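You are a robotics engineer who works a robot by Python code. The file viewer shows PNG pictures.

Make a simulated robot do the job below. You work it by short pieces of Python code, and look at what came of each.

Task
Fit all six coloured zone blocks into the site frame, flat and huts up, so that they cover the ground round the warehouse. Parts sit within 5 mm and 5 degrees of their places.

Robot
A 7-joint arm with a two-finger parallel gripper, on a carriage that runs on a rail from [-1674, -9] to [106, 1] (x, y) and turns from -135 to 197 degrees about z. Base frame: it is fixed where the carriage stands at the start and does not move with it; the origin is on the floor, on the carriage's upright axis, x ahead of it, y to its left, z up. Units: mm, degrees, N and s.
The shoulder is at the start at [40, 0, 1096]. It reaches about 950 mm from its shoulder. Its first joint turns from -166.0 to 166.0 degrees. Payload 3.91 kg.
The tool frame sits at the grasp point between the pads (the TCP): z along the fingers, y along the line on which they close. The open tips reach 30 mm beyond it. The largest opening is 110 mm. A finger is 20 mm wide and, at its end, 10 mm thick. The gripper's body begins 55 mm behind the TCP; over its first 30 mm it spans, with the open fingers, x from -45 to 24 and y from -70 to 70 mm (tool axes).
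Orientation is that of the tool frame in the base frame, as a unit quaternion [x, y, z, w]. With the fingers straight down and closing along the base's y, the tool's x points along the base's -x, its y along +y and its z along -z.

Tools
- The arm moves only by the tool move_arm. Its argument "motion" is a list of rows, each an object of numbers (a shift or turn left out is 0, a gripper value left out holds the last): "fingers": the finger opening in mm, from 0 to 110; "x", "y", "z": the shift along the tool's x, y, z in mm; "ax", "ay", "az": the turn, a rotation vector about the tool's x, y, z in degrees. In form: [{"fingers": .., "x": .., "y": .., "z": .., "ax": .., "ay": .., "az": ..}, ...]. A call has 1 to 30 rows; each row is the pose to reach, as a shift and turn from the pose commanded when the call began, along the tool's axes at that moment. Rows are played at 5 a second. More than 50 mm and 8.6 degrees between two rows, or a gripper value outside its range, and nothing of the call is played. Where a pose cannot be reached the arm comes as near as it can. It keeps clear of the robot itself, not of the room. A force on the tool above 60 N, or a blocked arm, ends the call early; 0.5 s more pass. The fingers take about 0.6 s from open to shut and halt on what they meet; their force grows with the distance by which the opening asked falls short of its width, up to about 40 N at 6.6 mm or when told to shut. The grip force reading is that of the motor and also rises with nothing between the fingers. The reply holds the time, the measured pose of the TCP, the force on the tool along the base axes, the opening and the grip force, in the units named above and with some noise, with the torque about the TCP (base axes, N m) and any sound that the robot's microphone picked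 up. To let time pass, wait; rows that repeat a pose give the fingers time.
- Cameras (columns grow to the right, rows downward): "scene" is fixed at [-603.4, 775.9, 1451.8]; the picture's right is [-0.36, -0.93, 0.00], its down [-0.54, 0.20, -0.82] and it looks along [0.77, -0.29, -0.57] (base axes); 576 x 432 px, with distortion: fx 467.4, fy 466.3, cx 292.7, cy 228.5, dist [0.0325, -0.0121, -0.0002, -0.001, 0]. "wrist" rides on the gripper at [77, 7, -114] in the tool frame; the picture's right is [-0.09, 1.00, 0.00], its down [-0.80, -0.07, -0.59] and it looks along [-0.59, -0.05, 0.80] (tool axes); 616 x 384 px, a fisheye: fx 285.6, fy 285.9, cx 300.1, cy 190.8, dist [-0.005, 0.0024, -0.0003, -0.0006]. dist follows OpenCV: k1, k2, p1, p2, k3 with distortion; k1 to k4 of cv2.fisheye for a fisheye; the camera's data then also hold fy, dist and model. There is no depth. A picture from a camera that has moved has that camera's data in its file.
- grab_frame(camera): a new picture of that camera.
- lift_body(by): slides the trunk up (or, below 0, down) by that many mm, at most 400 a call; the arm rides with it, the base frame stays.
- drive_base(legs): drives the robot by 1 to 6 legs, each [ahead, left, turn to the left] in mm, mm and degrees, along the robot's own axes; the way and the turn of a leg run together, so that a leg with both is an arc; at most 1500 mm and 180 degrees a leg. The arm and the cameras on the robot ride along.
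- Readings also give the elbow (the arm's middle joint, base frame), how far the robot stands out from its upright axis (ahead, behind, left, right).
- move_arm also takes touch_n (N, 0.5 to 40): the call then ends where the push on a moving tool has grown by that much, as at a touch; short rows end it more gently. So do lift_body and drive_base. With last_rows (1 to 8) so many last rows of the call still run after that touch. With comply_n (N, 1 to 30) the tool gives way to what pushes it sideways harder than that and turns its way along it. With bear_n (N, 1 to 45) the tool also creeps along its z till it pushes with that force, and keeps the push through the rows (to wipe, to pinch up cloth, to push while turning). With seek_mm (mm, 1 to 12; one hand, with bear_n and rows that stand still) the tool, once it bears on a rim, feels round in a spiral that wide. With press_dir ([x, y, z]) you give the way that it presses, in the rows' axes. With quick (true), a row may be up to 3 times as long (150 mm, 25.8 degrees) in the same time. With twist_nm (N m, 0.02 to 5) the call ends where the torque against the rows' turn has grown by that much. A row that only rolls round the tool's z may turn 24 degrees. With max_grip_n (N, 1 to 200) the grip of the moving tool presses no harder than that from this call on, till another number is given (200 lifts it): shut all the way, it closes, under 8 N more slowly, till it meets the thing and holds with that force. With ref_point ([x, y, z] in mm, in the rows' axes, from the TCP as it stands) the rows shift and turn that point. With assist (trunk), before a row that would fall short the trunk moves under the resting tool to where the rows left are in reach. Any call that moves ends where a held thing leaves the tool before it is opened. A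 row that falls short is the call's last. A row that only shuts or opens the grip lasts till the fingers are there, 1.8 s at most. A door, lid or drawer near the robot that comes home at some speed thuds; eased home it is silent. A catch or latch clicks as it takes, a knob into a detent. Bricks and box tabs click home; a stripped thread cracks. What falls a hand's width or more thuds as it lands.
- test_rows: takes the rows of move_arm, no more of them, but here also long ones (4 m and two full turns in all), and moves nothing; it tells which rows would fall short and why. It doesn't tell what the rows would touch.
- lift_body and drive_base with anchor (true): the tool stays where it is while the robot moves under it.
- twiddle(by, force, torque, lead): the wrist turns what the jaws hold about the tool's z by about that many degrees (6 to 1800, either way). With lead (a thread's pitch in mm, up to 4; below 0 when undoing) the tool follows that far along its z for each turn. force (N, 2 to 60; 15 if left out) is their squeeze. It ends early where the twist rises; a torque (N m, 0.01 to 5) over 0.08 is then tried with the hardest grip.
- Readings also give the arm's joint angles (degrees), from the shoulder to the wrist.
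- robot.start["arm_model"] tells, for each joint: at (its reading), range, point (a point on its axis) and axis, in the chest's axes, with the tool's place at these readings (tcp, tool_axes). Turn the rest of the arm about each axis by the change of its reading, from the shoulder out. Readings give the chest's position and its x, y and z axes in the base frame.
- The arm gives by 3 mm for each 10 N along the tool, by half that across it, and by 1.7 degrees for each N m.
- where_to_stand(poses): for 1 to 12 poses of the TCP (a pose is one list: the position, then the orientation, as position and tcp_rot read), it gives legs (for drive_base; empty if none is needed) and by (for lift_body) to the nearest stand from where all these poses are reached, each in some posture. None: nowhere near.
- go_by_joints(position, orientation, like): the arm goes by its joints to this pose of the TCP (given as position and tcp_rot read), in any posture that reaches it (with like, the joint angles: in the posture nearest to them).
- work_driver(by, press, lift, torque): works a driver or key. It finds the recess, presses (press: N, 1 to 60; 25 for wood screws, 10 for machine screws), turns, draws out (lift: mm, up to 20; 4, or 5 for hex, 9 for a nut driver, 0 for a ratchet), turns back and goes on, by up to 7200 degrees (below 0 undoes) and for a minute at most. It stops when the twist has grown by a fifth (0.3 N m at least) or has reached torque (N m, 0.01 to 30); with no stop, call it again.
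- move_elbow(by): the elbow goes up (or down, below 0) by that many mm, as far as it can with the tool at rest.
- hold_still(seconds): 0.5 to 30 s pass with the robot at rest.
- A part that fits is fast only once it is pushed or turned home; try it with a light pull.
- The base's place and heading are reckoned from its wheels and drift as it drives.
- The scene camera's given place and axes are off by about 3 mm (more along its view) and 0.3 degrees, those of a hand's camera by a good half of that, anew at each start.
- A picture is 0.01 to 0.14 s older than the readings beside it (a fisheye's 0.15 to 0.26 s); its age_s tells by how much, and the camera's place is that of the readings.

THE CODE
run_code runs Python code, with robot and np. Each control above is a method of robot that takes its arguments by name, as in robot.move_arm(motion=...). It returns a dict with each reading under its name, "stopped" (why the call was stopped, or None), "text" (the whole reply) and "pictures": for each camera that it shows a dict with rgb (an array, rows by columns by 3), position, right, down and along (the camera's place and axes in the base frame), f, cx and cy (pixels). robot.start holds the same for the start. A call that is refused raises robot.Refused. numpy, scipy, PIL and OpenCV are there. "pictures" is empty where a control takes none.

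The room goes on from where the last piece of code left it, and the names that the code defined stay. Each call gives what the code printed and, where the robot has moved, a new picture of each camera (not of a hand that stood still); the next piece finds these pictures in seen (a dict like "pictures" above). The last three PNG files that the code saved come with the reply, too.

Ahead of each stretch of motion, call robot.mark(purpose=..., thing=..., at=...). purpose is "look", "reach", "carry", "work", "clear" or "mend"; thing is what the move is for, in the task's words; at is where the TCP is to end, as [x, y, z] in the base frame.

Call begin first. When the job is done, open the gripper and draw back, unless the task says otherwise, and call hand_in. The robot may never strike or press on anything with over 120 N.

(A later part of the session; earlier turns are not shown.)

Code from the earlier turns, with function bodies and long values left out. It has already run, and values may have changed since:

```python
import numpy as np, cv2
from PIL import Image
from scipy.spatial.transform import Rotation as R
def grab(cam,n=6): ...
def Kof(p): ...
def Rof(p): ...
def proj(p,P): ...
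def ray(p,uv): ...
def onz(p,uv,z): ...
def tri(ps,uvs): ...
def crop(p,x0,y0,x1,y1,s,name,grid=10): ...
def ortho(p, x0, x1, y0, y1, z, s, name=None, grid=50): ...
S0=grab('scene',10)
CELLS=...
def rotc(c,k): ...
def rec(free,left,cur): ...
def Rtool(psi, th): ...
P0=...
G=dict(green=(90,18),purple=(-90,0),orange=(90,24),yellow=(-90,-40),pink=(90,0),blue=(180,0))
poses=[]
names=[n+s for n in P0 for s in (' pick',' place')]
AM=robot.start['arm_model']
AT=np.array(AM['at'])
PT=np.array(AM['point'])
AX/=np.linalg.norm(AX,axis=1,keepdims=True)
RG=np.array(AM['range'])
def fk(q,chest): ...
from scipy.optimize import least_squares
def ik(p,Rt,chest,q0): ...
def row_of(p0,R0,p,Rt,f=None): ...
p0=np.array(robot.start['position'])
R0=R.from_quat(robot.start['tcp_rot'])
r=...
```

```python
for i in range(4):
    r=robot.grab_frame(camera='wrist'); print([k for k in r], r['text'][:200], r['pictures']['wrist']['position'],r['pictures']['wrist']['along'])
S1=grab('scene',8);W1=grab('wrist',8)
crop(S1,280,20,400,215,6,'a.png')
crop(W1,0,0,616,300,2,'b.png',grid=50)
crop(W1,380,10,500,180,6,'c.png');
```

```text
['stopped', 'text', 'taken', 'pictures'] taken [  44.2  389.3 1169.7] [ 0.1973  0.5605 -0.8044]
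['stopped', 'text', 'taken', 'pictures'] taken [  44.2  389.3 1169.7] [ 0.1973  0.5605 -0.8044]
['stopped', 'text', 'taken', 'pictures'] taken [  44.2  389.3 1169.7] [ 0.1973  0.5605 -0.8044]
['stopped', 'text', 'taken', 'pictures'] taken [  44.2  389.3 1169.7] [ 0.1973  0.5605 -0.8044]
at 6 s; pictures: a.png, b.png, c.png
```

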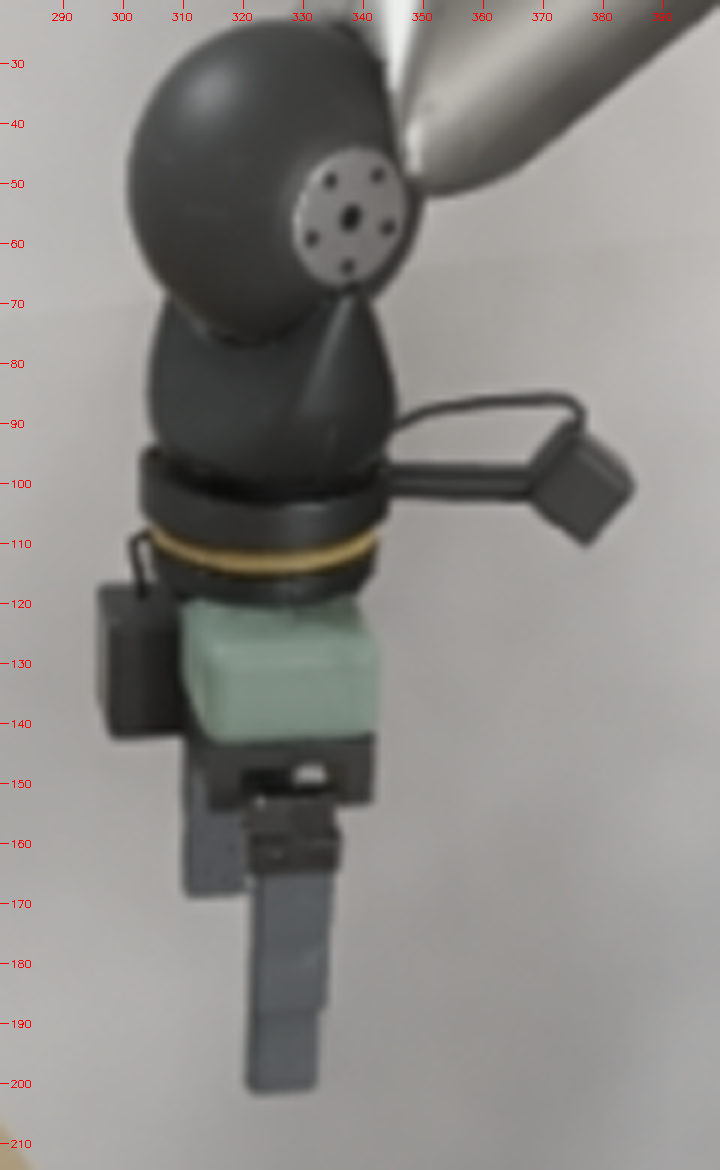

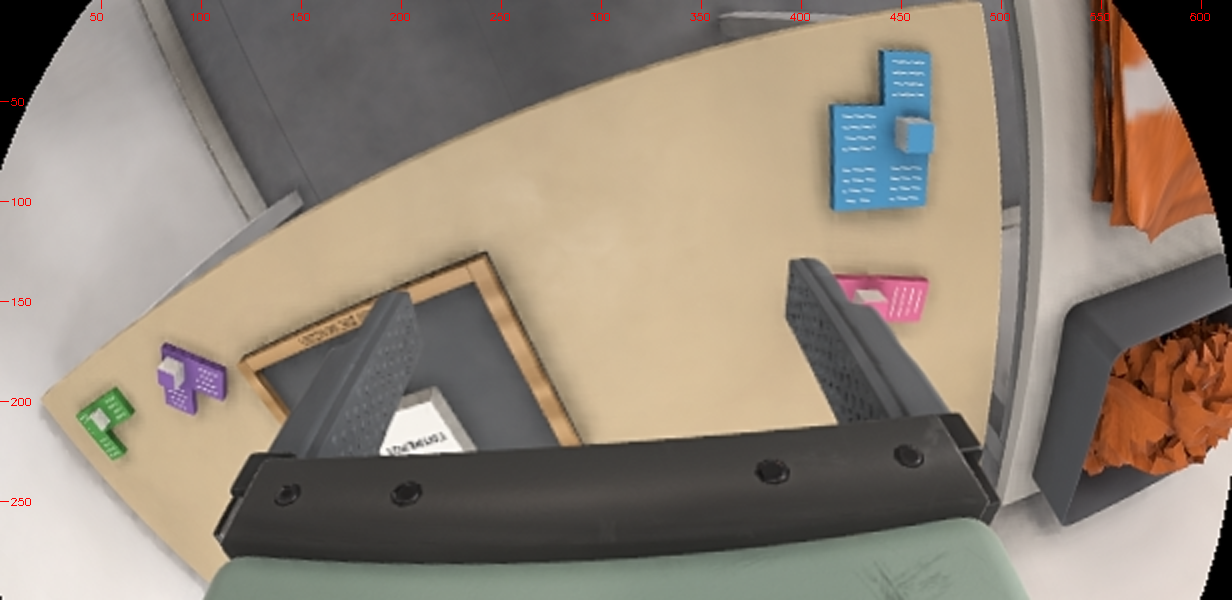

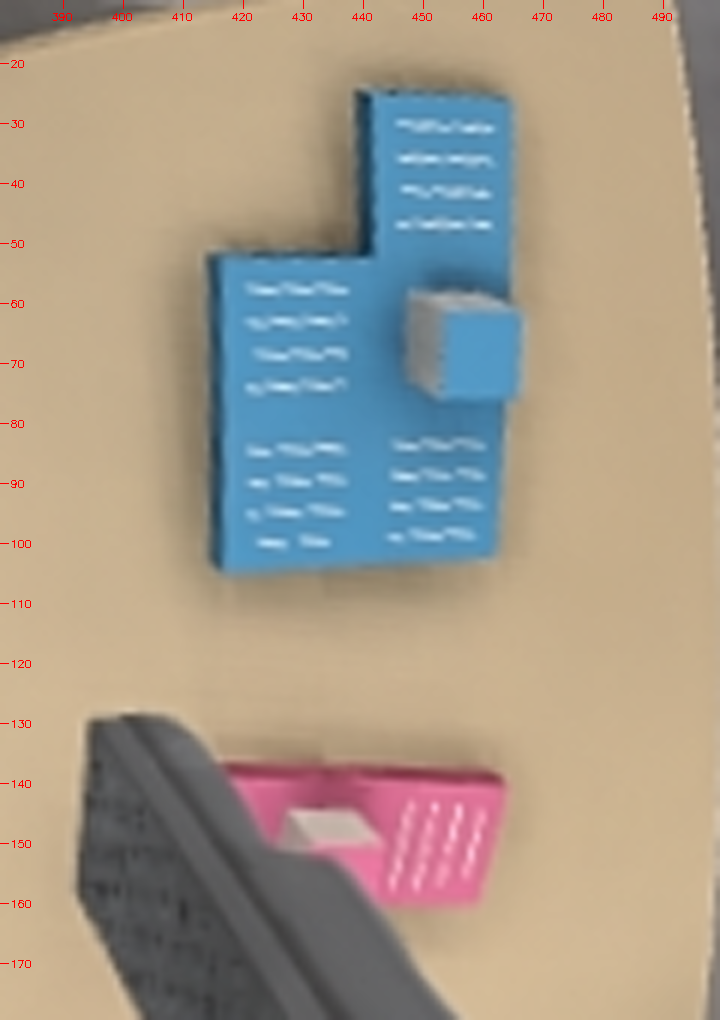

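```python
def outline(cells):
    E={}
    S=set(cells)
    for a,b in cells:
        c=[(2*a-1,2*b-1),(2*a+1,2*b-1),(2*a+1,2*b+1),(2*a-1,2*b+1)]
        for k,nb in enumerate([(a,b-1),(a+1,b),(a,b+1),(a-1,b)]):
            if nb not in S: E[c[k]]=c[(k+1)%4]
    v=[min(E)]
    while E[v[-1]]!=v[0]: v.append(E[v[-1]])
    v=np.array(v)/2.;out=[];ins=[]
    for i in range(len(v)):
        d0=v[i]-v[i-1];d1=v[(i+1)%len(v)]-v[i]
        if abs(d0@d1)<.5: out.append(v[i]);ins.append(np.array([-d0[1],d0[0]])+np.array([-d1[1],d1[0]]))
    return np.array(out),np.array(ins)
OUT={n:outline(c) for n,c in CELLS.items()}
SQ=np.array([[-1,-1],[1,-1],[1,1],[-1,1.]])
V=dict(cell=40,inset=1,t=10,hw=21,hh=22,zt=782,fb=4,fh=17,fc=0.5,fw=14,wi=1,wh=29,fx=321,fy=630,fa=0.3)
PRI={k:(v,5.) for k,v in V.items()};PRI['fx']=(321,50);PRI['fy']=(630,50);PRI['zt']=(782,20)
def addp(k,v,s): V[k]=float(v);PRI[k]=(float(v),s)
def add6(k,st,sr,v=None):
    for i in range(6): addp(k+str(i),0 if v is None else v[i],st if i<3 else sr)
add6('sc',6,1.0);add6('wc',2,0.2)
for n,(x,y,a) in P0.items():
    addp(n+'T.x',x+3,50);addp(n+'T.y',y+5,50);addp(n+'T.a',a,30)
def prisms(o,V):
    c=V['cell']
    if o=='frame':
        hi=np.array([3*c+V['fc'],2.5*c+V['fc']])
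        return [(SQ*hi,V['fb'],V['fh']),(SQ*(hi+V['fw']),0,V['fh']),(SQ*(c-V['wi'])+[0,c/2],V['fb'],V['wh'])]
    v,ins=OUT[o[:-1]]
    return [(v*c+ins*V['inset'],0,V['t']),(SQ*V['hw']/2,V['t'],V['t']+V['hh'])]
def boxes(o,V):
    c=V['cell']
    if o=='frame':
        a,b=3*c+V['fc'],2.5*c+V['fc'];w=V['fw'];h=V['fh'];q=c-V['wi']
        return [((a,-b-w,0),(a+w,b+w,h)),((-a-w,-b-w,0),(-a,b+w,h)),((-a-w,b,0),(a+w,b+w,h)),((-a-w,-b-w,0),(a+w,-b,h)),((-q,c/2-q,0),(q,c/2+q,V['wh']))]
    S=CELLS[o[:-1]];q=c/2-V['inset'];B=[]
    for a,b in S:
        for da,db in ((1,0),(0,1),(1,1)):
            if (a+da,b+db) in S and (a+da,b) in S and (a,b+db) in S: B.append(((a*c-q,b*c-q,0),((a+da)*c+q,(b+db)*c+q,V['t'])))
    h=V['hw']/2
    return B+[((-h,-h,0),(h,h,V['t']+V['hh']))]
def edges(o,V):
    A=[];B=[]
    for v,z0,z1 in prisms(o,V):
        n=len(v);lo=np.c_[v,np.full(n,z0)];hi=np.c_[v,np.full(n,z1)]
        A+=[hi,lo,lo];B+=[np.roll(hi,-1,0),np.roll(lo,-1,0),hi]
    return np.vstack(A),np.vstack(B)
def rv(v): return cv2.Rodrigues(np.radians(np.array(v,float)))[0]
def g6(k,V): return np.array([V[k+str(i)] for i in range(3)]),rv([V[k+str(i)] for i in range(3,6)])
# nominal mount from the start picture
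Rt0=R.from_quat([0,1,0,0]).as_matrix()
MR=Rt0.T@Rof(robot.start['pictures']['wrist']).T; MT=np.array([77,7,-114.])
def toolnom(p):
    Rt=Rof(p).T@MR.T; return p['position']-Rt@MT,Rt
def toolpose(ob,V):
    t,Rt=ob['tool'];d,M=g6(ob['id']+'.',V);return t+d,M@Rt
def campose(ob,V):
    if ob['cam']=='scene':
        d,M=g6('sc',V);return ob['p']['position']+d,M@ob['R0']
    t,Rt=toolpose(ob,V);d,M=g6('wc',V);return t+Rt@(MT+d),Rt@M@MR
def camdict(ob,V):
    t,Rc=campose(ob,V);p=dict(ob['p']);p.update(position=t,right=Rc[:,0],down=Rc[:,1],along=Rc[:,2]);return p
HELD={}
def objpose(o,V,ob=None):
    if o=='frame': return np.array([V['fx'],V['fy'],V['zt']]),rv([0,0,V['fa']])
    if o[-1] in 'HI':
        t,Rt=toolpose(ob,V);t0,R0=HELD[o];d,M=g6(o+'.',V);return t+Rt@(t0+d),Rt@M@R0
    return np.array([V[o+'.x'],V[o+'.y'],V['zt']+(0 if o[-1] in 'TU' else V['fb'])]),rv([0,0,V[o+'.a']])
OBS=[]
def addobs(id,cam,p,objs,grip=110,st=0.5,sr=0.1):
    ob=dict(id=id,cam=cam,p=p,objs=list(objs),grip=grip,R0=Rof(p).T,M={})
    if cam=='wrist': ob['tool']=toolnom(p);add6(id+'.',st,sr)
    OBS[:]=[o for o in OBS if o['id']!=id];OBS.append(ob);return ob
def hit(P,C,lo,hi,eps=0.15):
    d=C-P;d=np.where(abs(d)<1e-9,1e-9,d);a=(np.array(lo)+eps-P)/d;b=(np.array(hi)-eps-P)/d
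    t0=np.minimum(a,b).max(1);t1=np.maximum(a,b).min(1);return (t1>np.maximum(t0,0))&(t0<1)
from scipy.ndimage import map_coordinates,gaussian_filter1d
from scipy.spatial import cKDTree
def samples(ob,V,step=2.0):
    p=camdict(ob,V);C=p['position'];L=[]
    for oi,o in enumerate(ob['objs']):
        t,M=objpose(o,V,ob);A,B=edges(o,V);A=A@M.T+t;B=B@M.T+t
        ln=np.linalg.norm(proj(p,A)-proj(p,B),axis=1)
        for e in range(len(A)):
            n=int(min(ln[e],600)/step)
            for s in (np.arange(n)+.5)/max(n,1): L.append((oi,e,s,*(A[e]+s*(B[e]-A[e])),*((B[e]-A[e])/np.linalg.norm(B[e]-A[e]))))
    L=np.array(L);P=L[:,3:6];uv=proj(p,P);tg=proj(p,P+0.2*L[:,6:9])-uv;tg/=np.linalg.norm(tg,axis=1,keepdims=True)
    H,W=p['rgb'].shape[:2];ok=(uv[:,0]>4)&(uv[:,0]<W-5)&(uv[:,1]>4)&(uv[:,1]<H-5)
    for o in ob['objs']:
        t,M=objpose(o,V,ob);Pl=(P-t)@M;Cl=(C-t)@M
        for lo,hi in boxes(o,V): ok&=~hit(Pl,Cl,lo,hi)
    if ob['cam']=='wrist':
        ok&=np.hypot(uv[:,0]-300,uv[:,1]-191)<305
        t,M=toolpose(ob,V);Pl=(P-t)@M;Cl=(C-t)@M;g=ob['grip']/2
        for lo,hi in [((-45,-76,-100),(26,76,-52)),((-13,g-2,-60),(13,g+14,33)),((-13,-g-14,-60),(13,-g+2,33)),((-14,g-2,-60),(14,g+21,3)),((-14,-g-21,-60),(14,-g+2,3))]: ok&=~hit(Pl,Cl,lo,hi)
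    if 'mask' in ob: ok&=ob['mask'](uv)
    return L[ok],uv[ok],tg[ok]
def measure(ob,V,rng=3.,near=2.6,thr=5):
    L,uv,tg=samples(ob,V);nr=np.c_[-tg[:,1],tg[:,0]]
    L2,uv2,_=samples(ob,V,0.7);key=L[:,0]*1000+L[:,1];key2=L2[:,0]*1000+L2[:,1]
    dd,ii=cKDTree(uv2).query(uv,k=min(50,len(uv2)));dd=np.where(key2[ii]!=key[:,None],dd,99).min(1)
    ts=np.arange(-rng-1.5,rng+1.51,.25);img=ob['p']['rgb'];pr=0
    for a in (-.7,0,.7):
        q=uv[:,None]+nr[:,None]*ts[None,:,None]+a*tg[:,None]
        pr=pr+np.stack([map_coordinates(img[...,c],[q[...,1],q[...,0]],order=3,mode='nearest') for c in range(3)],-1)/3
    g=np.linalg.norm(gaussian_filter1d(pr,2,axis=1,order=1)*4,axis=2)
    lim=np.minimum(rng,np.maximum(dd*.5,1.2 if rng<4 else rng));gm=np.where(abs(ts)[None]<=lim[:,None],g,0)
    k=gm.argmax(1).clip(1,len(ts)-2);i=np.arange(len(k));a,b,c=g[i,k-1],g[i,k],g[i,k+1]
    ok=(b>=a)&(b>=c)&(b>thr)&(dd>near);off=ts[k]+.25*.5*(a-c)/np.minimum(a-2*b+c,-1e-6)
    m=uv+nr*off[:,None];w=np.minimum(b/25,1)
    ob['M']={}
    for oi,o in enumerate(ob['objs']):
        s=ok&(L[:,0]==oi)
        if s.sum()>3: ob['M'][o]=(L[s,1].astype(int),L[s,2],m[s],nr[s],w[s])
def resid(ob,V,raw=False):
    p=camdict(ob,V);out=[]
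    for o,(e,s,m,nr,w) in ob['M'].items():
        t,M=objpose(o,V,ob);A,B=edges(o,V);P=(A[e]+s[:,None]*(B[e]-A[e]))@M.T+t
        out.append(((proj(p,P)-m)*nr).sum(1)*(1 if raw else w))
    return np.concatenate(out) if out else np.zeros(0)
DIMS=['cell','inset','t','hw','hh','zt','fb','fh','fc','fw','wi','wh','fx','fy','fa']
def deps(ob):
    pre=tuple([o+'.' for o in ob['objs']]+[ob['id']+'.']+(['sc'] if ob['cam']=='scene' else ['wc']))
    return [k for k in V if k in DIMS or k.startswith(pre)]
def solve(obs,keys=None,it=3,sig=0.8):
    ks=sorted({k for ob in obs for k in deps(ob) if keys is None or keys(k)});ix={k:i for i,k in enumerate(ks)}
    for _ in range(it):
        H=np.diag([1/PRI[k][1]**2 for k in ks]);b=np.array([(PRI[k][0]-V[k])/PRI[k][1]**2 for k in ks])
        for ob in obs:
            r=resid(ob,V);kk=[k for k in deps(ob) if k in ix]
            if not len(r) or not kk: continue
            J=np.stack([(resid(ob,{**V,k:V[k]+1e-3})-r)/1e-3 for k in kk],1)
            sc=max(0.3,2*np.median(abs(r)));w=1/(1+(r/sc)**2)/sig**2*ob.get('w',1);I=[ix[k] for k in kk]
            H[np.ix_(I,I)]+=J.T@(J*w[:,None]);b[I]-=J.T@(w*r)
        d=np.linalg.solve(H,b)
        for k,x in zip(ks,d): V[k]+=x
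    return dict(zip(ks,np.sqrt(np.diag(np.linalg.inv(H)))))
def fit(obs,keys=None,rngs=(6,4,3,2,2)):
    for rg in rngs:
        for ob in obs: measure(ob,V,rg)
        sd=solve(obs,keys,it=2)
    print({ob['id']:(len(resid(ob,V)),round(float(np.median(abs(resid(ob,V,True)))),2)) for ob in obs});return sd
def show(ob,box,s,name):
    x0,y0,x1,y1=box;im=crop(ob['p'],x0,y0,x1,y1,s,None,grid=0)
    L,uv,_=samples(ob,V,1.5)
    for u in uv: cv2.circle(im,(int((u[0]-x0+.5)*s),int((u[1]-y0+.5)*s)),1 if s>3 else 0,(255,0,0),-1)
    Image.fromarray(im).save(name)
def pv(sd,f=lambda k:True): print('  '.join('%s=%.2f(%.2f)'%(k,V[k],sd[k]) for k in sd if f(k)))
STATE={n:n+'T' for n in CELLS}
def cur(): return ['frame']+list(STATE.values())
s0=addobs('s0','scene',S0,cur())
sd=fit([s0],lambda k:'T.' in k or k in('fx','fy','fa'),(4,4,3,2,2));pv(sd)
show(s0,(60,130,400,410),4,'a.png')
w1=addobs('w1','wrist',W1,cur());show(w1,(20,10,480,240),3,'b.png')
```

```text
{'s0': (714, 0.23)}
blueT.a=-10.32(0.34)  blueT.x=-135.97(0.21)  blueT.y=513.05(0.41)  fa=0.60(0.19)  fx=322.00(0.24)  fy=630.33(0.32)  greenT.a=1.95(4.38)  greenT.x=719.51(2.37)  greenT.y=499.27(2.63)  orangeT.a=23.55(1.36)  orangeT.x=495.05(0.94)  orangeT.y=718.07(1.04)  pinkT.a=-16.72(0.48)  pinkT.x=-82.85(0.32)  pinkT.y=645.94(0.33)  purpleT.a=45.65(2.82)  purpleT.x=545.94(1.82)  purpleT.y=493.08(1.21)  yellowT.a=39.36(0.42)  yellowT.x=171.97(0.32)  yellowT.y=868.51(0.32)
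at 6 s; pictures: a.png, b.png
```

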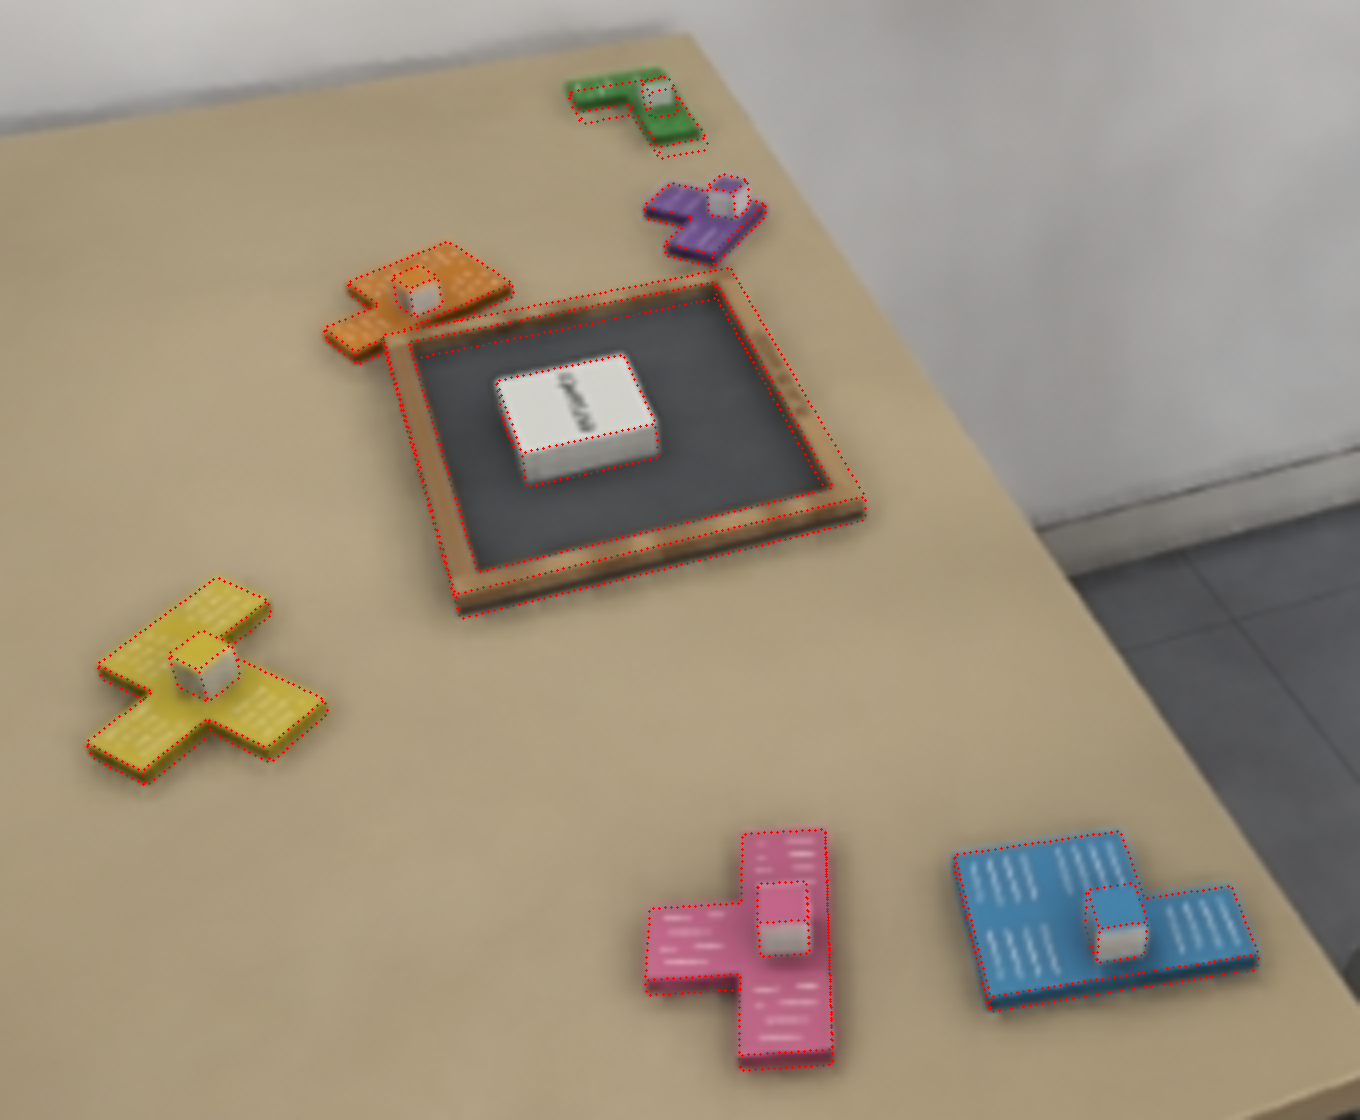

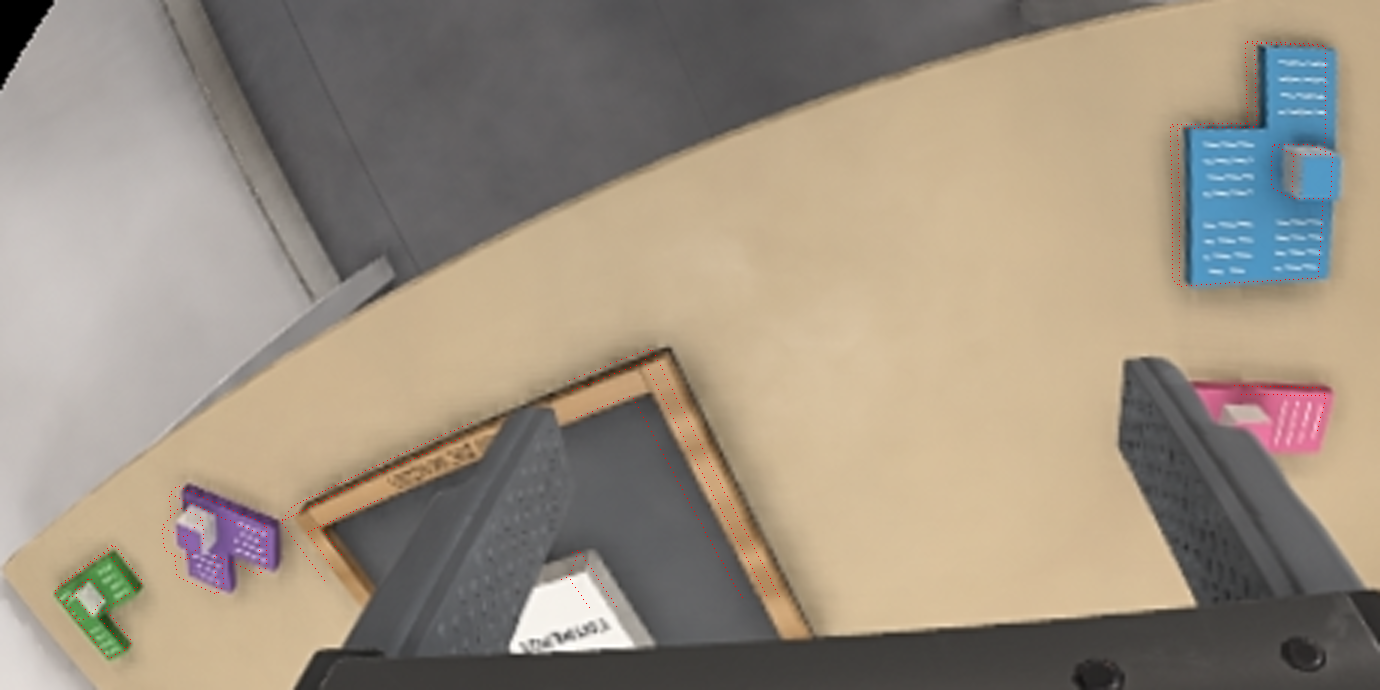

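```python
V['greenT.x']=738;V['greenT.a']=0
sd=fit([s0],lambda k:'greenT.' in k,(2,2,2));pv(sd)
for k in list(V):
    if k.endswith('T.x') or k in('fx','sc0'): V[k]-=9
    if k.endswith('T.y') or k in('fy','sc1'): V[k]-=1
sd=fit([s0,w1],lambda k:k not in DIMS or k in('fx','fy','fa','zt'),(4,4,3,2,2))
sd=fit([s0,w1],None,(2,2,2,2));pv(sd)
show(w1,(20,110,300,240),5,'b.png');show(w1,(390,10,480,170),6,'a.png')
```

```text
{'s0': (729, 0.23)}
greenT.a=0.42(3.29)  greenT.x=737.72(1.70)  greenT.y=498.79(2.23)
{'s0': (733, 0.21), 'w1': (468, 0.19)}
{'s0': (702, 0.08), 'w1': (427, 0.09)}
blueT.a=-10.42(0.31)  blueT.x=-143.51(2.29)  blueT.y=515.64(2.37)  cell=39.73(0.40)  fa=0.42(0.22)  fb=6.34(0.62)  fc=0.28(0.68)  fh=14.92(0.37)  fw=14.16(0.26)  fx=310.46(3.49)  fy=631.02(2.95)  greenT.a=1.28(1.53)  greenT.x=718.37(6.77)  greenT.y=501.41(3.67)  hh=20.18(0.47)  hw=21.12(0.45)  inset=0.51(0.23)  orangeT.a=23.41(1.32)  orangeT.x=479.71(4.98)  orangeT.y=718.33(3.85)  pinkT.a=-16.96(0.53)  pinkT.x=-90.36(2.24)  pinkT.y=646.51(2.75)  purpleT.a=46.81(1.00)  purpleT.x=529.60(5.16)  purpleT.y=495.42(3.02)  sc0=-1.61(5.12)  sc1=0.02(4.22)  sc2=-2.71(3.20)  sc3=0.10(0.16)  sc4=0.21(0.10)  sc5=-0.10(0.22)  t=8.98(0.31)  w1.0=0.02(0.50)  w1.1=-0.00(0.50)  w1.2=0.02(0.50)  w1.3=0.00(0.10)  w1.4=0.05(0.09)  w1.5=-0.00(0.10)  wc0=-0.04(1.92)  wc1=-0.25(1.96)  wc2=-0.29(1.91)  wc3=-0.18(0.12)  wc4=0.03(0.17)  wc5=0.01(0.18)  wh=27.18(0.58)  wi=0.16(0.40)  yellowT.a=39.24(0.55)  yellowT.x=162.39(3.10)  yellowT.y=867.56(4.09)  zt=782.59(3.83)
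at 6 s; pictures: b.png, a.png
```

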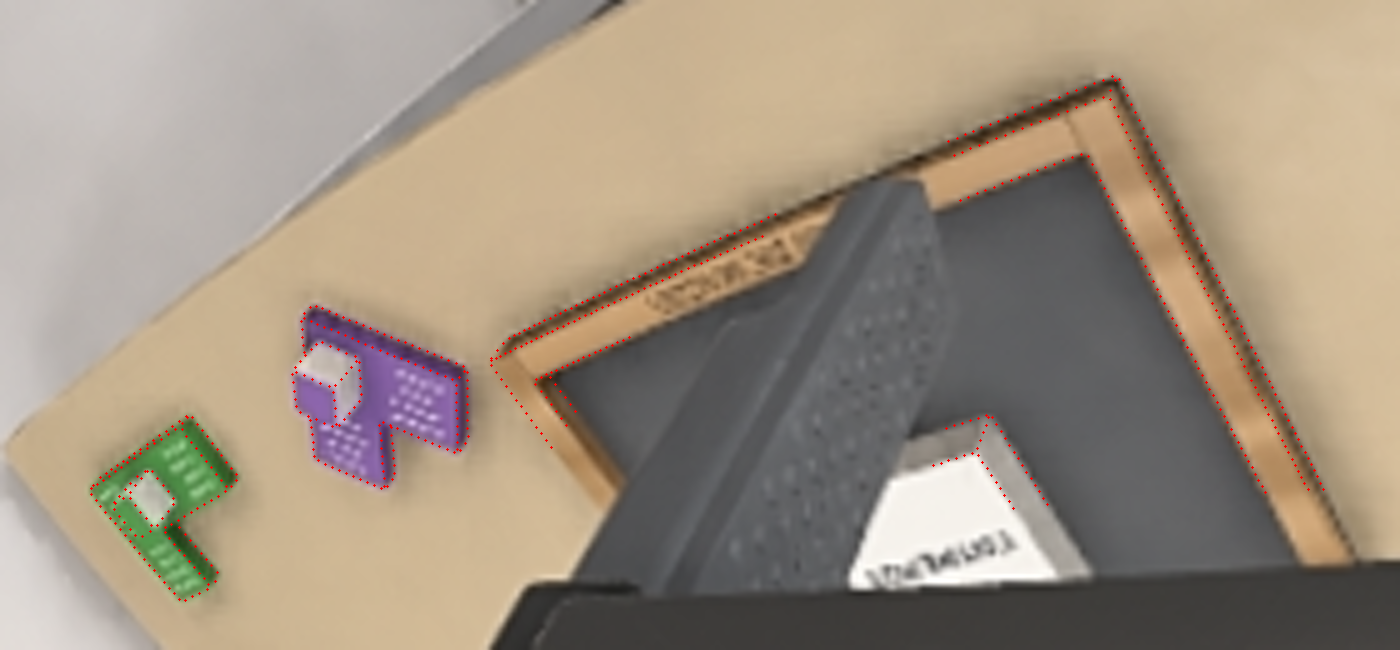

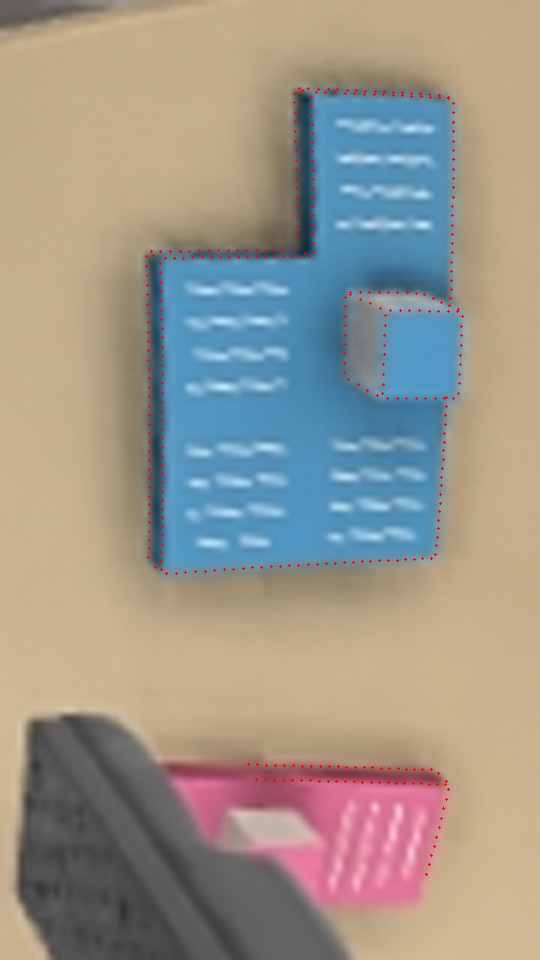

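```python
CMD=[np.array([69.7,462.3,1053.2]),R.from_matrix(toolnom(W1)[1])]
GRIP=[110.]
LOG=[]
def play(poses,**kw):
    rows=[row_of(CMD[0],CMD[1],*q) for q in poses]
    r=robot.move_arm(motion=rows,**kw)
    if r['stopped']:
        print('STOPPED',r['stopped']);CMD[:]=[np.array(r['position']),R.from_quat(r['tcp_rot'])]
    else: CMD[:]=[np.array(poses[-1][0],float),poses[-1][1]]
    for q in poses:
        if len(q)>2 and q[2] is not None: GRIP[0]=q[2]
    e=np.degrees((R.from_quat(r['tcp_rot'])*CMD[1].inv()).as_rotvec())
    print('t',r['time_s'],'pos',r['position'],'err',(r['position']-CMD[0]).round(1),e.round(2),'F',r['contact_force'],'T',r['wrist_torque'],'grip',r['grip_width'],r['grasp_force'],'q',r['joint angles'],'chest',r['chest position'][2])
    LOG.append((CMD[0].copy(),CMD[1],r));return r
def prof(n,ramp=3):
    v=np.minimum(np.minimum(np.arange(n)+.6,n-np.arange(n)-.5)/ramp,1);return np.cumsum(v)/v.sum()
def curve(p1,R1,f1=None,out=(0,0,0),inn=(0,0,0),rot=(0,1),fr=(0,1),Rf=None,vmax=42,start=None):
    p0,R0,f0=start or (CMD[0],CMD[1],GRIP[0]);p1=np.array(p1,float)
    u=np.linspace(0,1,401);U=u[:,None]
    P=(1-U)**3*p0+3*U*(1-U)**2*(p0+out)+3*U**2*(1-U)*(p1+inn)+U**3*p1
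    a=np.clip((u-rot[0])/(rot[1]-rot[0]),0,1)
    if Rf is None:
        w=(R1*R0.inv()).as_rotvec();Rf=lambda s:R.from_rotvec(w*s)*R0
    Rs=R.concatenate([Rf(s) for s in a])
    c=np.r_[0,np.cumsum(np.maximum(np.linalg.norm(np.diff(P,axis=0),axis=1)/vmax,np.degrees((Rs[1:]*Rs[:-1].inv()).magnitude())/8.2))]
    n=2
    while np.diff(np.r_[0,prof(n)]).max()*c[-1]>1: n+=1
    n=max(n,3);o=[]
    for s in prof(n):
        x=np.interp(s*c[-1],c,u)
        o.append((np.array([np.interp(x,u,P[:,i]) for i in range(3)]),Rf(np.interp(x,u,a)),None if f1 is None else f0+(f1-f0)*np.clip((x-fr[0])/(fr[1]-fr[0]),0,1)))
    return o
def grasp_pose(n,clear=3.):
    th=G[n][1];Rt=Rtool(V[n+'T.a']+G[n][0],th);z=Rt.apply([0,0,1]);s,c=abs(np.sin(np.radians(th))),np.cos(np.radians(th))
    top=V['zt']+V['t'];h=12.+3*s
    e=(h-clear-10*s)/c
    return np.array([V[n+'T.x'],V[n+'T.y'],top+h])+(e-30)*z,Rt
def look(id,r=None,n=6):
    p=grab('wrist',n);return addobs(id,'wrist',p,cur(),grip=(r or LOG[-1][2])['grip_width'])
pg,Rg=grasp_pose('pink');print(pg)
robot.mark(purpose='reach',thing='pink zone block',at=[float(v) for v in pg])
r=play(curve(pg+[0,0,45],Rg,46,inn=(0,0,60)))
w2=look('w2');show(w2,(100,0,500,240),3,'a.png')
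print(w2['tool'][0],r['pictures'].keys())
```

```text
[-90.36112457 646.50702407 824.57347011]
t 9.1 pos [-89.5, 646.3, 868.5] err [ 0.9 -0.2 -1.1] [-0.16  0.02 -0.04] F [-0.1, -0.4, -1.1] T [0.04, 0.0, 0.02] grip 47.6 0.1 q [-32.5, 51.1, 1.3, 71.5, -1.0, 57.5, 36.5] chest 1026.4
[-89.35263731 646.868814   869.45873218] dict_keys([])
at 9 s; pictures: scene, wrist, a.png
```

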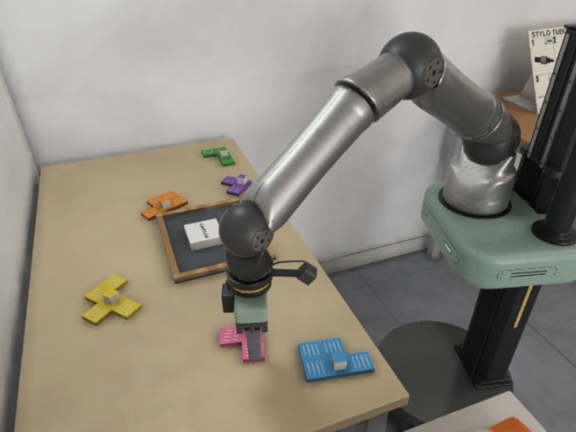

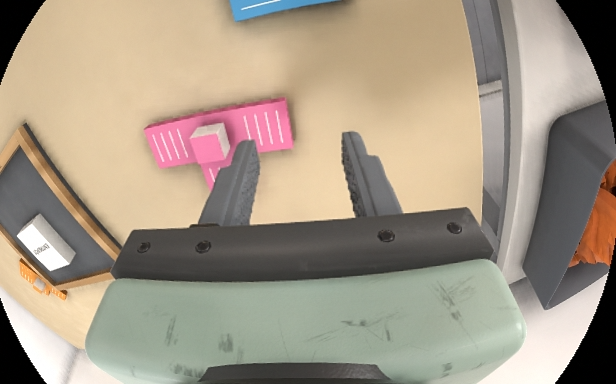

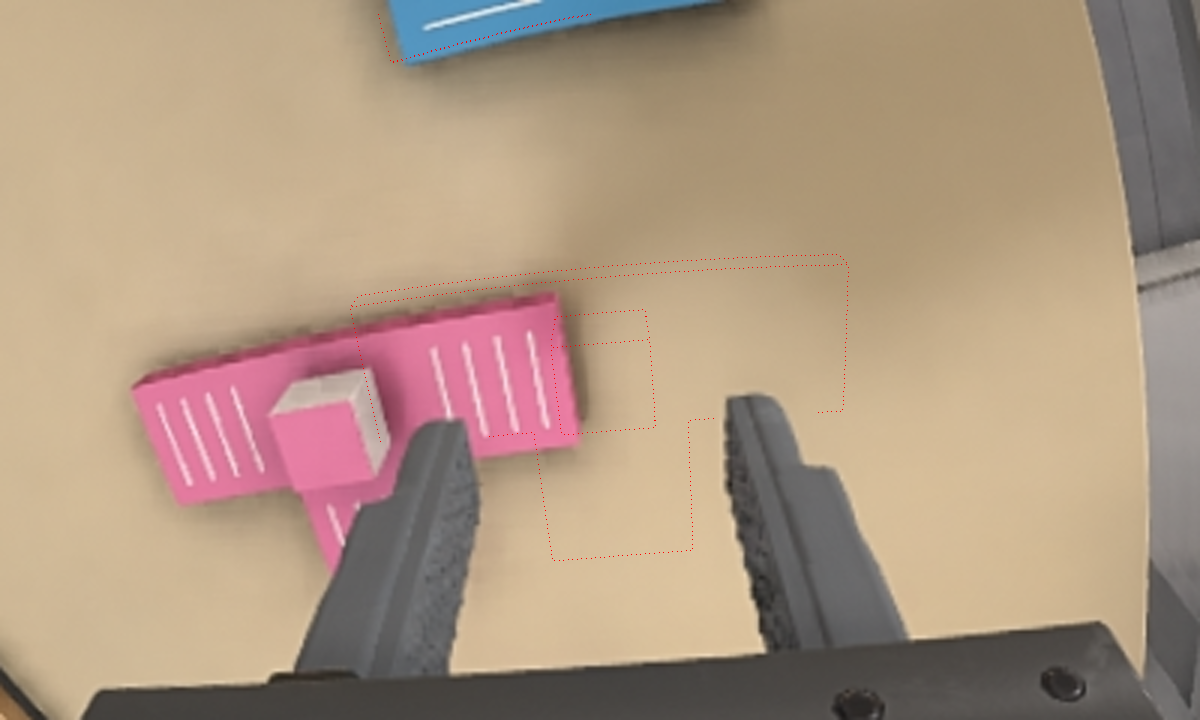

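```python
def restate(n,x,y,a,tag):
    # archive the old table pose under another name so that earlier pictures keep it
    old=n+'T';new=n+tag;CELLS.setdefault(n,CELLS[n])
    for s in 'xya': V[new+'.'+s]=V[old+'.'+s];PRI[new+'.'+s]=PRI[old+'.'+s]
    for ob in OBS[:-1]: ob['objs']=[new if o==old else o for o in ob['objs']];ob['M']={(new if o==old else o):m for o,m in ob['M'].items()}
    addp(old+'.x',x,50);addp(old+'.y',y,50);addp(old+'.a',a,30)
c=onz(camdict(w2,V),[(100+133/3,388/3),(100+557/3,302/3)],V['zt']+V['t']);print(c,np.linalg.norm(c[0]-c[1]))
d=(c[0]-c[1])[:2];d/=np.linalg.norm(d);m=c.mean(0)[:2]+19.5*np.array([-d[1],d[0]])
restate('pink',m[0],m[1],np.degrees(np.arctan2(d[1],d[0])),'U')
sd=fit(OBS,lambda k:k not in DIMS or k in('fx','fy','fa','zt','cell'),(7,6,4,3,2))
sd=fit(OBS,None,(2,2,2));pv(sd)
show(w2,(0,0,400,310),3,'a.png');show(w2,(130,85,310,200),7,'b.png')
S2=grab('scene',4)
Image.fromarray(np.clip(abs(S2['rgb']-S0['rgb'])*3,0,255).astype(np.uint8)).resize((1152,864)).save('c.png')
```

```text
[[ 27.29837675 602.72642625 791.57347011]
 [-85.42402499 630.47480397 791.57347011]] 116.08752009229718
{'s0': (698, 0.09), 'w1': (428, 0.09), 'w2': (538, 0.14)}
{'s0': (710, 0.09), 'w1': (436, 0.1), 'w2': (547, 0.09)}
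blueT.a=-10.41(0.27)  blueT.x=-144.89(1.97)  blueT.y=516.58(2.08)  cell=40.22(0.21)  fa=0.35(0.18)  fb=6.34(0.35)  fc=-0.00(0.53)  fh=15.23(0.19)  fw=14.35(0.20)  fx=314.04(2.33)  fy=632.71(2.29)  greenT.a=1.39(1.52)  greenT.x=726.15(3.63)  greenT.y=501.56(3.27)  hh=20.15(0.29)  hw=21.52(0.20)  inset=0.73(0.14)  orangeT.a=23.23(1.09)  orangeT.x=485.39(2.99)  orangeT.y=720.98(2.70)  pinkT.a=-14.02(0.19)  pinkT.x=-20.83(1.96)  pinkT.y=634.99(2.00)  pinkU.a=-16.92(0.52)  pinkU.x=-90.95(2.00)  pinkU.y=648.68(2.10)  purpleT.a=46.86(1.00)  purpleT.x=535.39(2.94)  purpleT.y=495.56(2.67)  sc0=-7.45(2.57)  sc1=2.61(3.49)  sc2=-1.49(2.75)  sc3=0.17(0.14)  sc4=0.16(0.09)  sc5=-0.12(0.19)  t=9.30(0.25)  w1.0=0.01(0.47)  w1.1=0.06(0.47)  w1.2=-0.08(0.46)  w1.3=0.01(0.09)  w1.4=0.06(0.08)  w1.5=-0.02(0.09)  w2.0=0.04(0.47)  w2.1=-0.08(0.47)  w2.2=0.10(0.46)  w2.3=-0.03(0.09)  w2.4=-0.01(0.08)  w2.5=0.02(0.09)  wc0=0.06(1.91)  wc1=-0.96(1.89)  wc2=-0.21(1.90)  wc3=-0.16(0.09)  wc4=0.10(0.11)  wc5=0.03(0.15)  wh=27.47(0.30)  wi=0.31(0.30)  yellowT.a=39.18(0.54)  yellowT.x=164.71(2.50)  yellowT.y=871.51(2.38)  zt=777.92(2.19)
at 9 s; pictures: a.png, b.png, c.png
```

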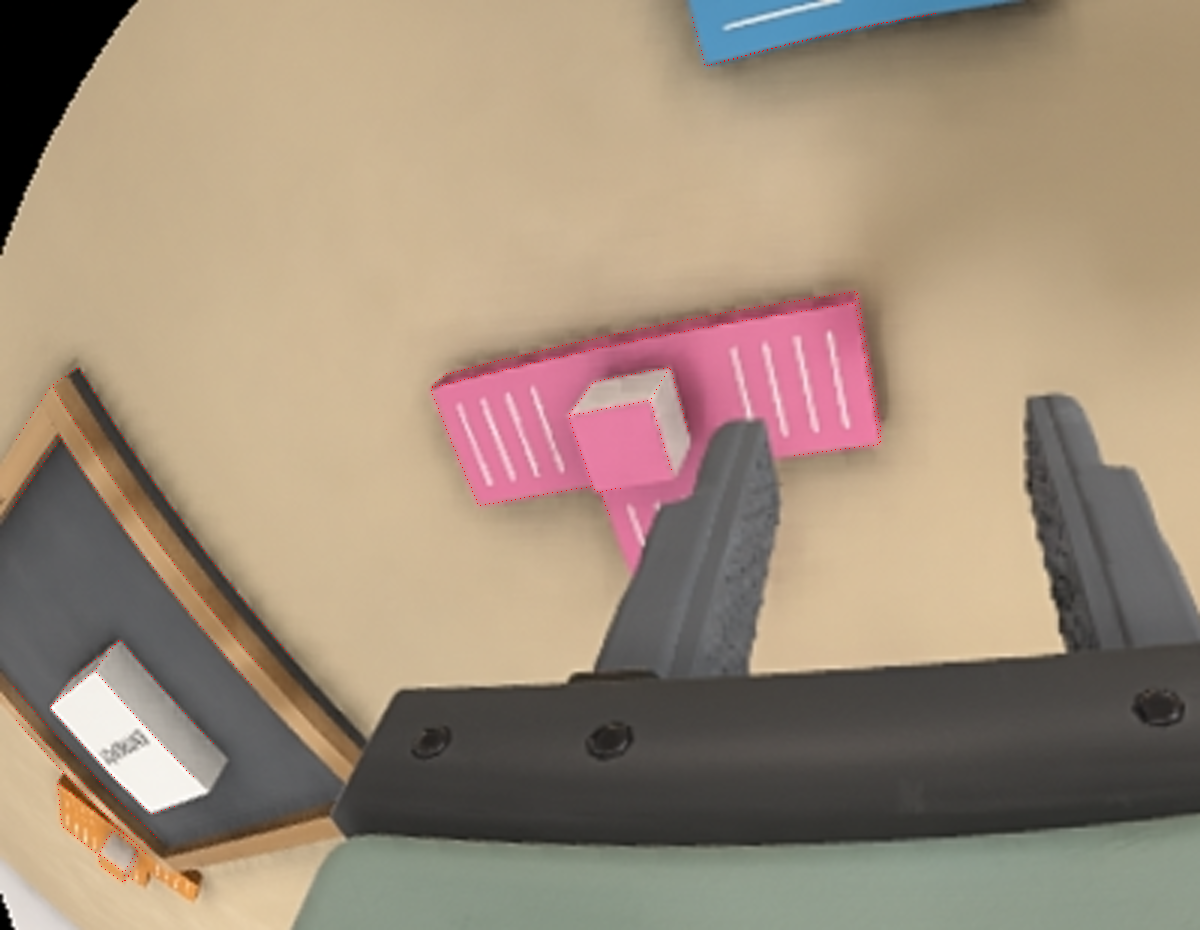

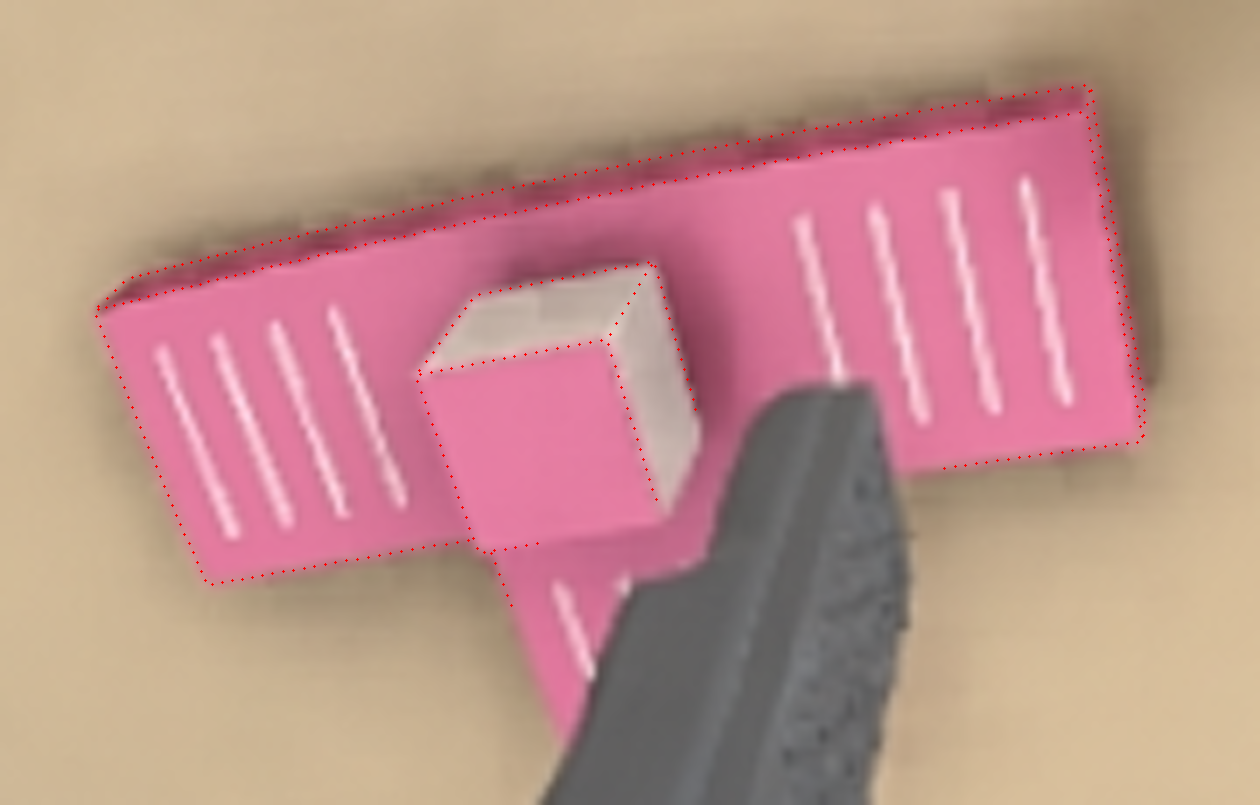

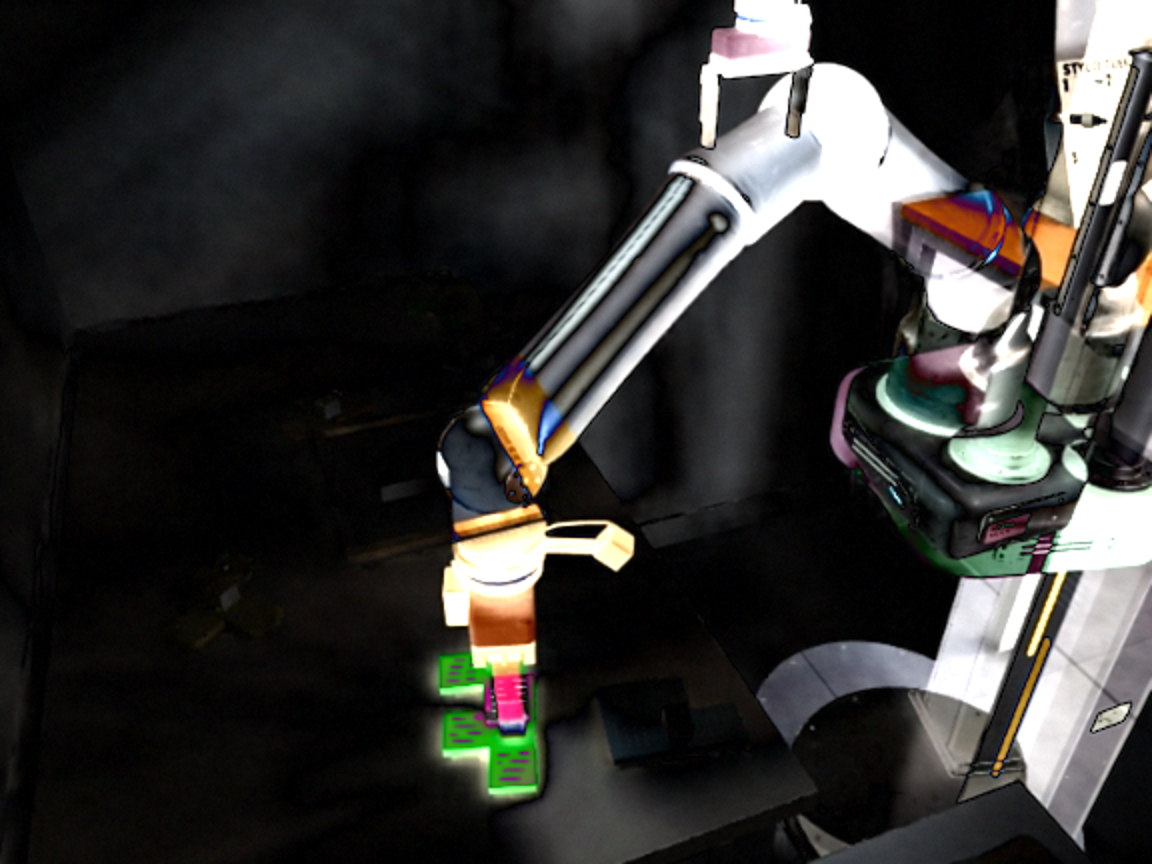

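```python
def check(ob,o):
    measure(ob,V,3);L,uv,_=samples(ob,V);n=(L[:,0]==ob['objs'].index(o)).sum()
    if o not in ob['M']: return 0
    r=resid({**ob,'M':{o:ob['M'][o]}},V,True);return float((abs(r)<0.7).sum()/max(n,1))
pg,Rg=grasp_pose('pink')
robot.mark(purpose='reach',thing='pink zone block',at=[float(v) for v in pg])
r=play(curve(pg+[0,0,30],Rg,42,inn=(0,0,18)))
w3=look('w3');sd=fit(OBS,None,(3,2,2));pv(sd,lambda k:k in DIMS or k[:2] in('wc','pi'));ok=check(w3,'pinkT');print(ok)
im=crop(w3['p'],200,70,410,230,6,None,grid=0)
def fingerpts(ob):
    t,M=toolpose(ob,V);g=ob['grip']/2;P=[]
    for s in(-1,1):
        P+=[(x,s*g,z) for x in(-10,10) for z in range(-30,31,2)]+[(x,s*g,30) for x in range(-10,11,2)]+[(10,s*(g+y),30) for y in range(11)]
    return proj(camdict(ob,V),np.array(P)@M.T+t)
for u in np.vstack([fingerpts(w3),samples(w3,V)[1]]): cv2.circle(im,(int((u[0]-199.5)*6),int((u[1]-69.5)*6)),1,(255,0,0),-1)
Image.fromarray(im).save('a.png')
im=crop(w1['p'],160,110,440,230,5,None,grid=0)
for u in fingerpts(w1): cv2.circle(im,(int((u[0]-159.5)*5),int((u[1]-109.5)*5)),1,(255,0,0),-1)
Image.fromarray(im).save('b.png')
```

```text
t 10.1 pos [-18.9, 635.3, 848.7] err [ 1.9  0.3 -1.5] [-0.07  0.09 -0.11] F [-0.1, -0.7, 0.1] T [0.0, 0.0, -0.03] grip 43.1 0.0 q [-26.2, 48.2, 1.8, 80.8, -1.6, 51.1, 28.3] chest 1026.4
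{'s0': (713, 0.09), 'w1': (429, 0.1), 'w2': (550, 0.12), 'w3': (659, 0.13)}
cell=40.28(0.19)  fa=0.17(0.17)  fb=6.25(0.24)  fc=0.12(0.50)  fh=15.21(0.14)  fw=14.36(0.16)  fx=316.45(2.23)  fy=632.96(2.22)  hh=20.09(0.24)  hw=21.54(0.17)  inset=0.73(0.13)  pinkT.a=-14.06(0.17)  pinkT.x=-19.48(1.93)  pinkT.y=635.45(1.96)  pinkU.a=-17.07(0.52)  pinkU.x=-89.53(1.96)  pinkU.y=649.99(2.04)  t=9.28(0.21)  wc0=-0.15(1.90)  wc1=-0.81(1.88)  wc2=-0.25(1.90)  wc3=-0.10(0.07)  wc4=0.01(0.09)  wc5=0.17(0.14)  wh=27.38(0.22)  wi=0.29(0.25)  zt=777.32(2.09)
0.5363408521303258
at 10 s; pictures: scene, wrist, a.png, b.png
```

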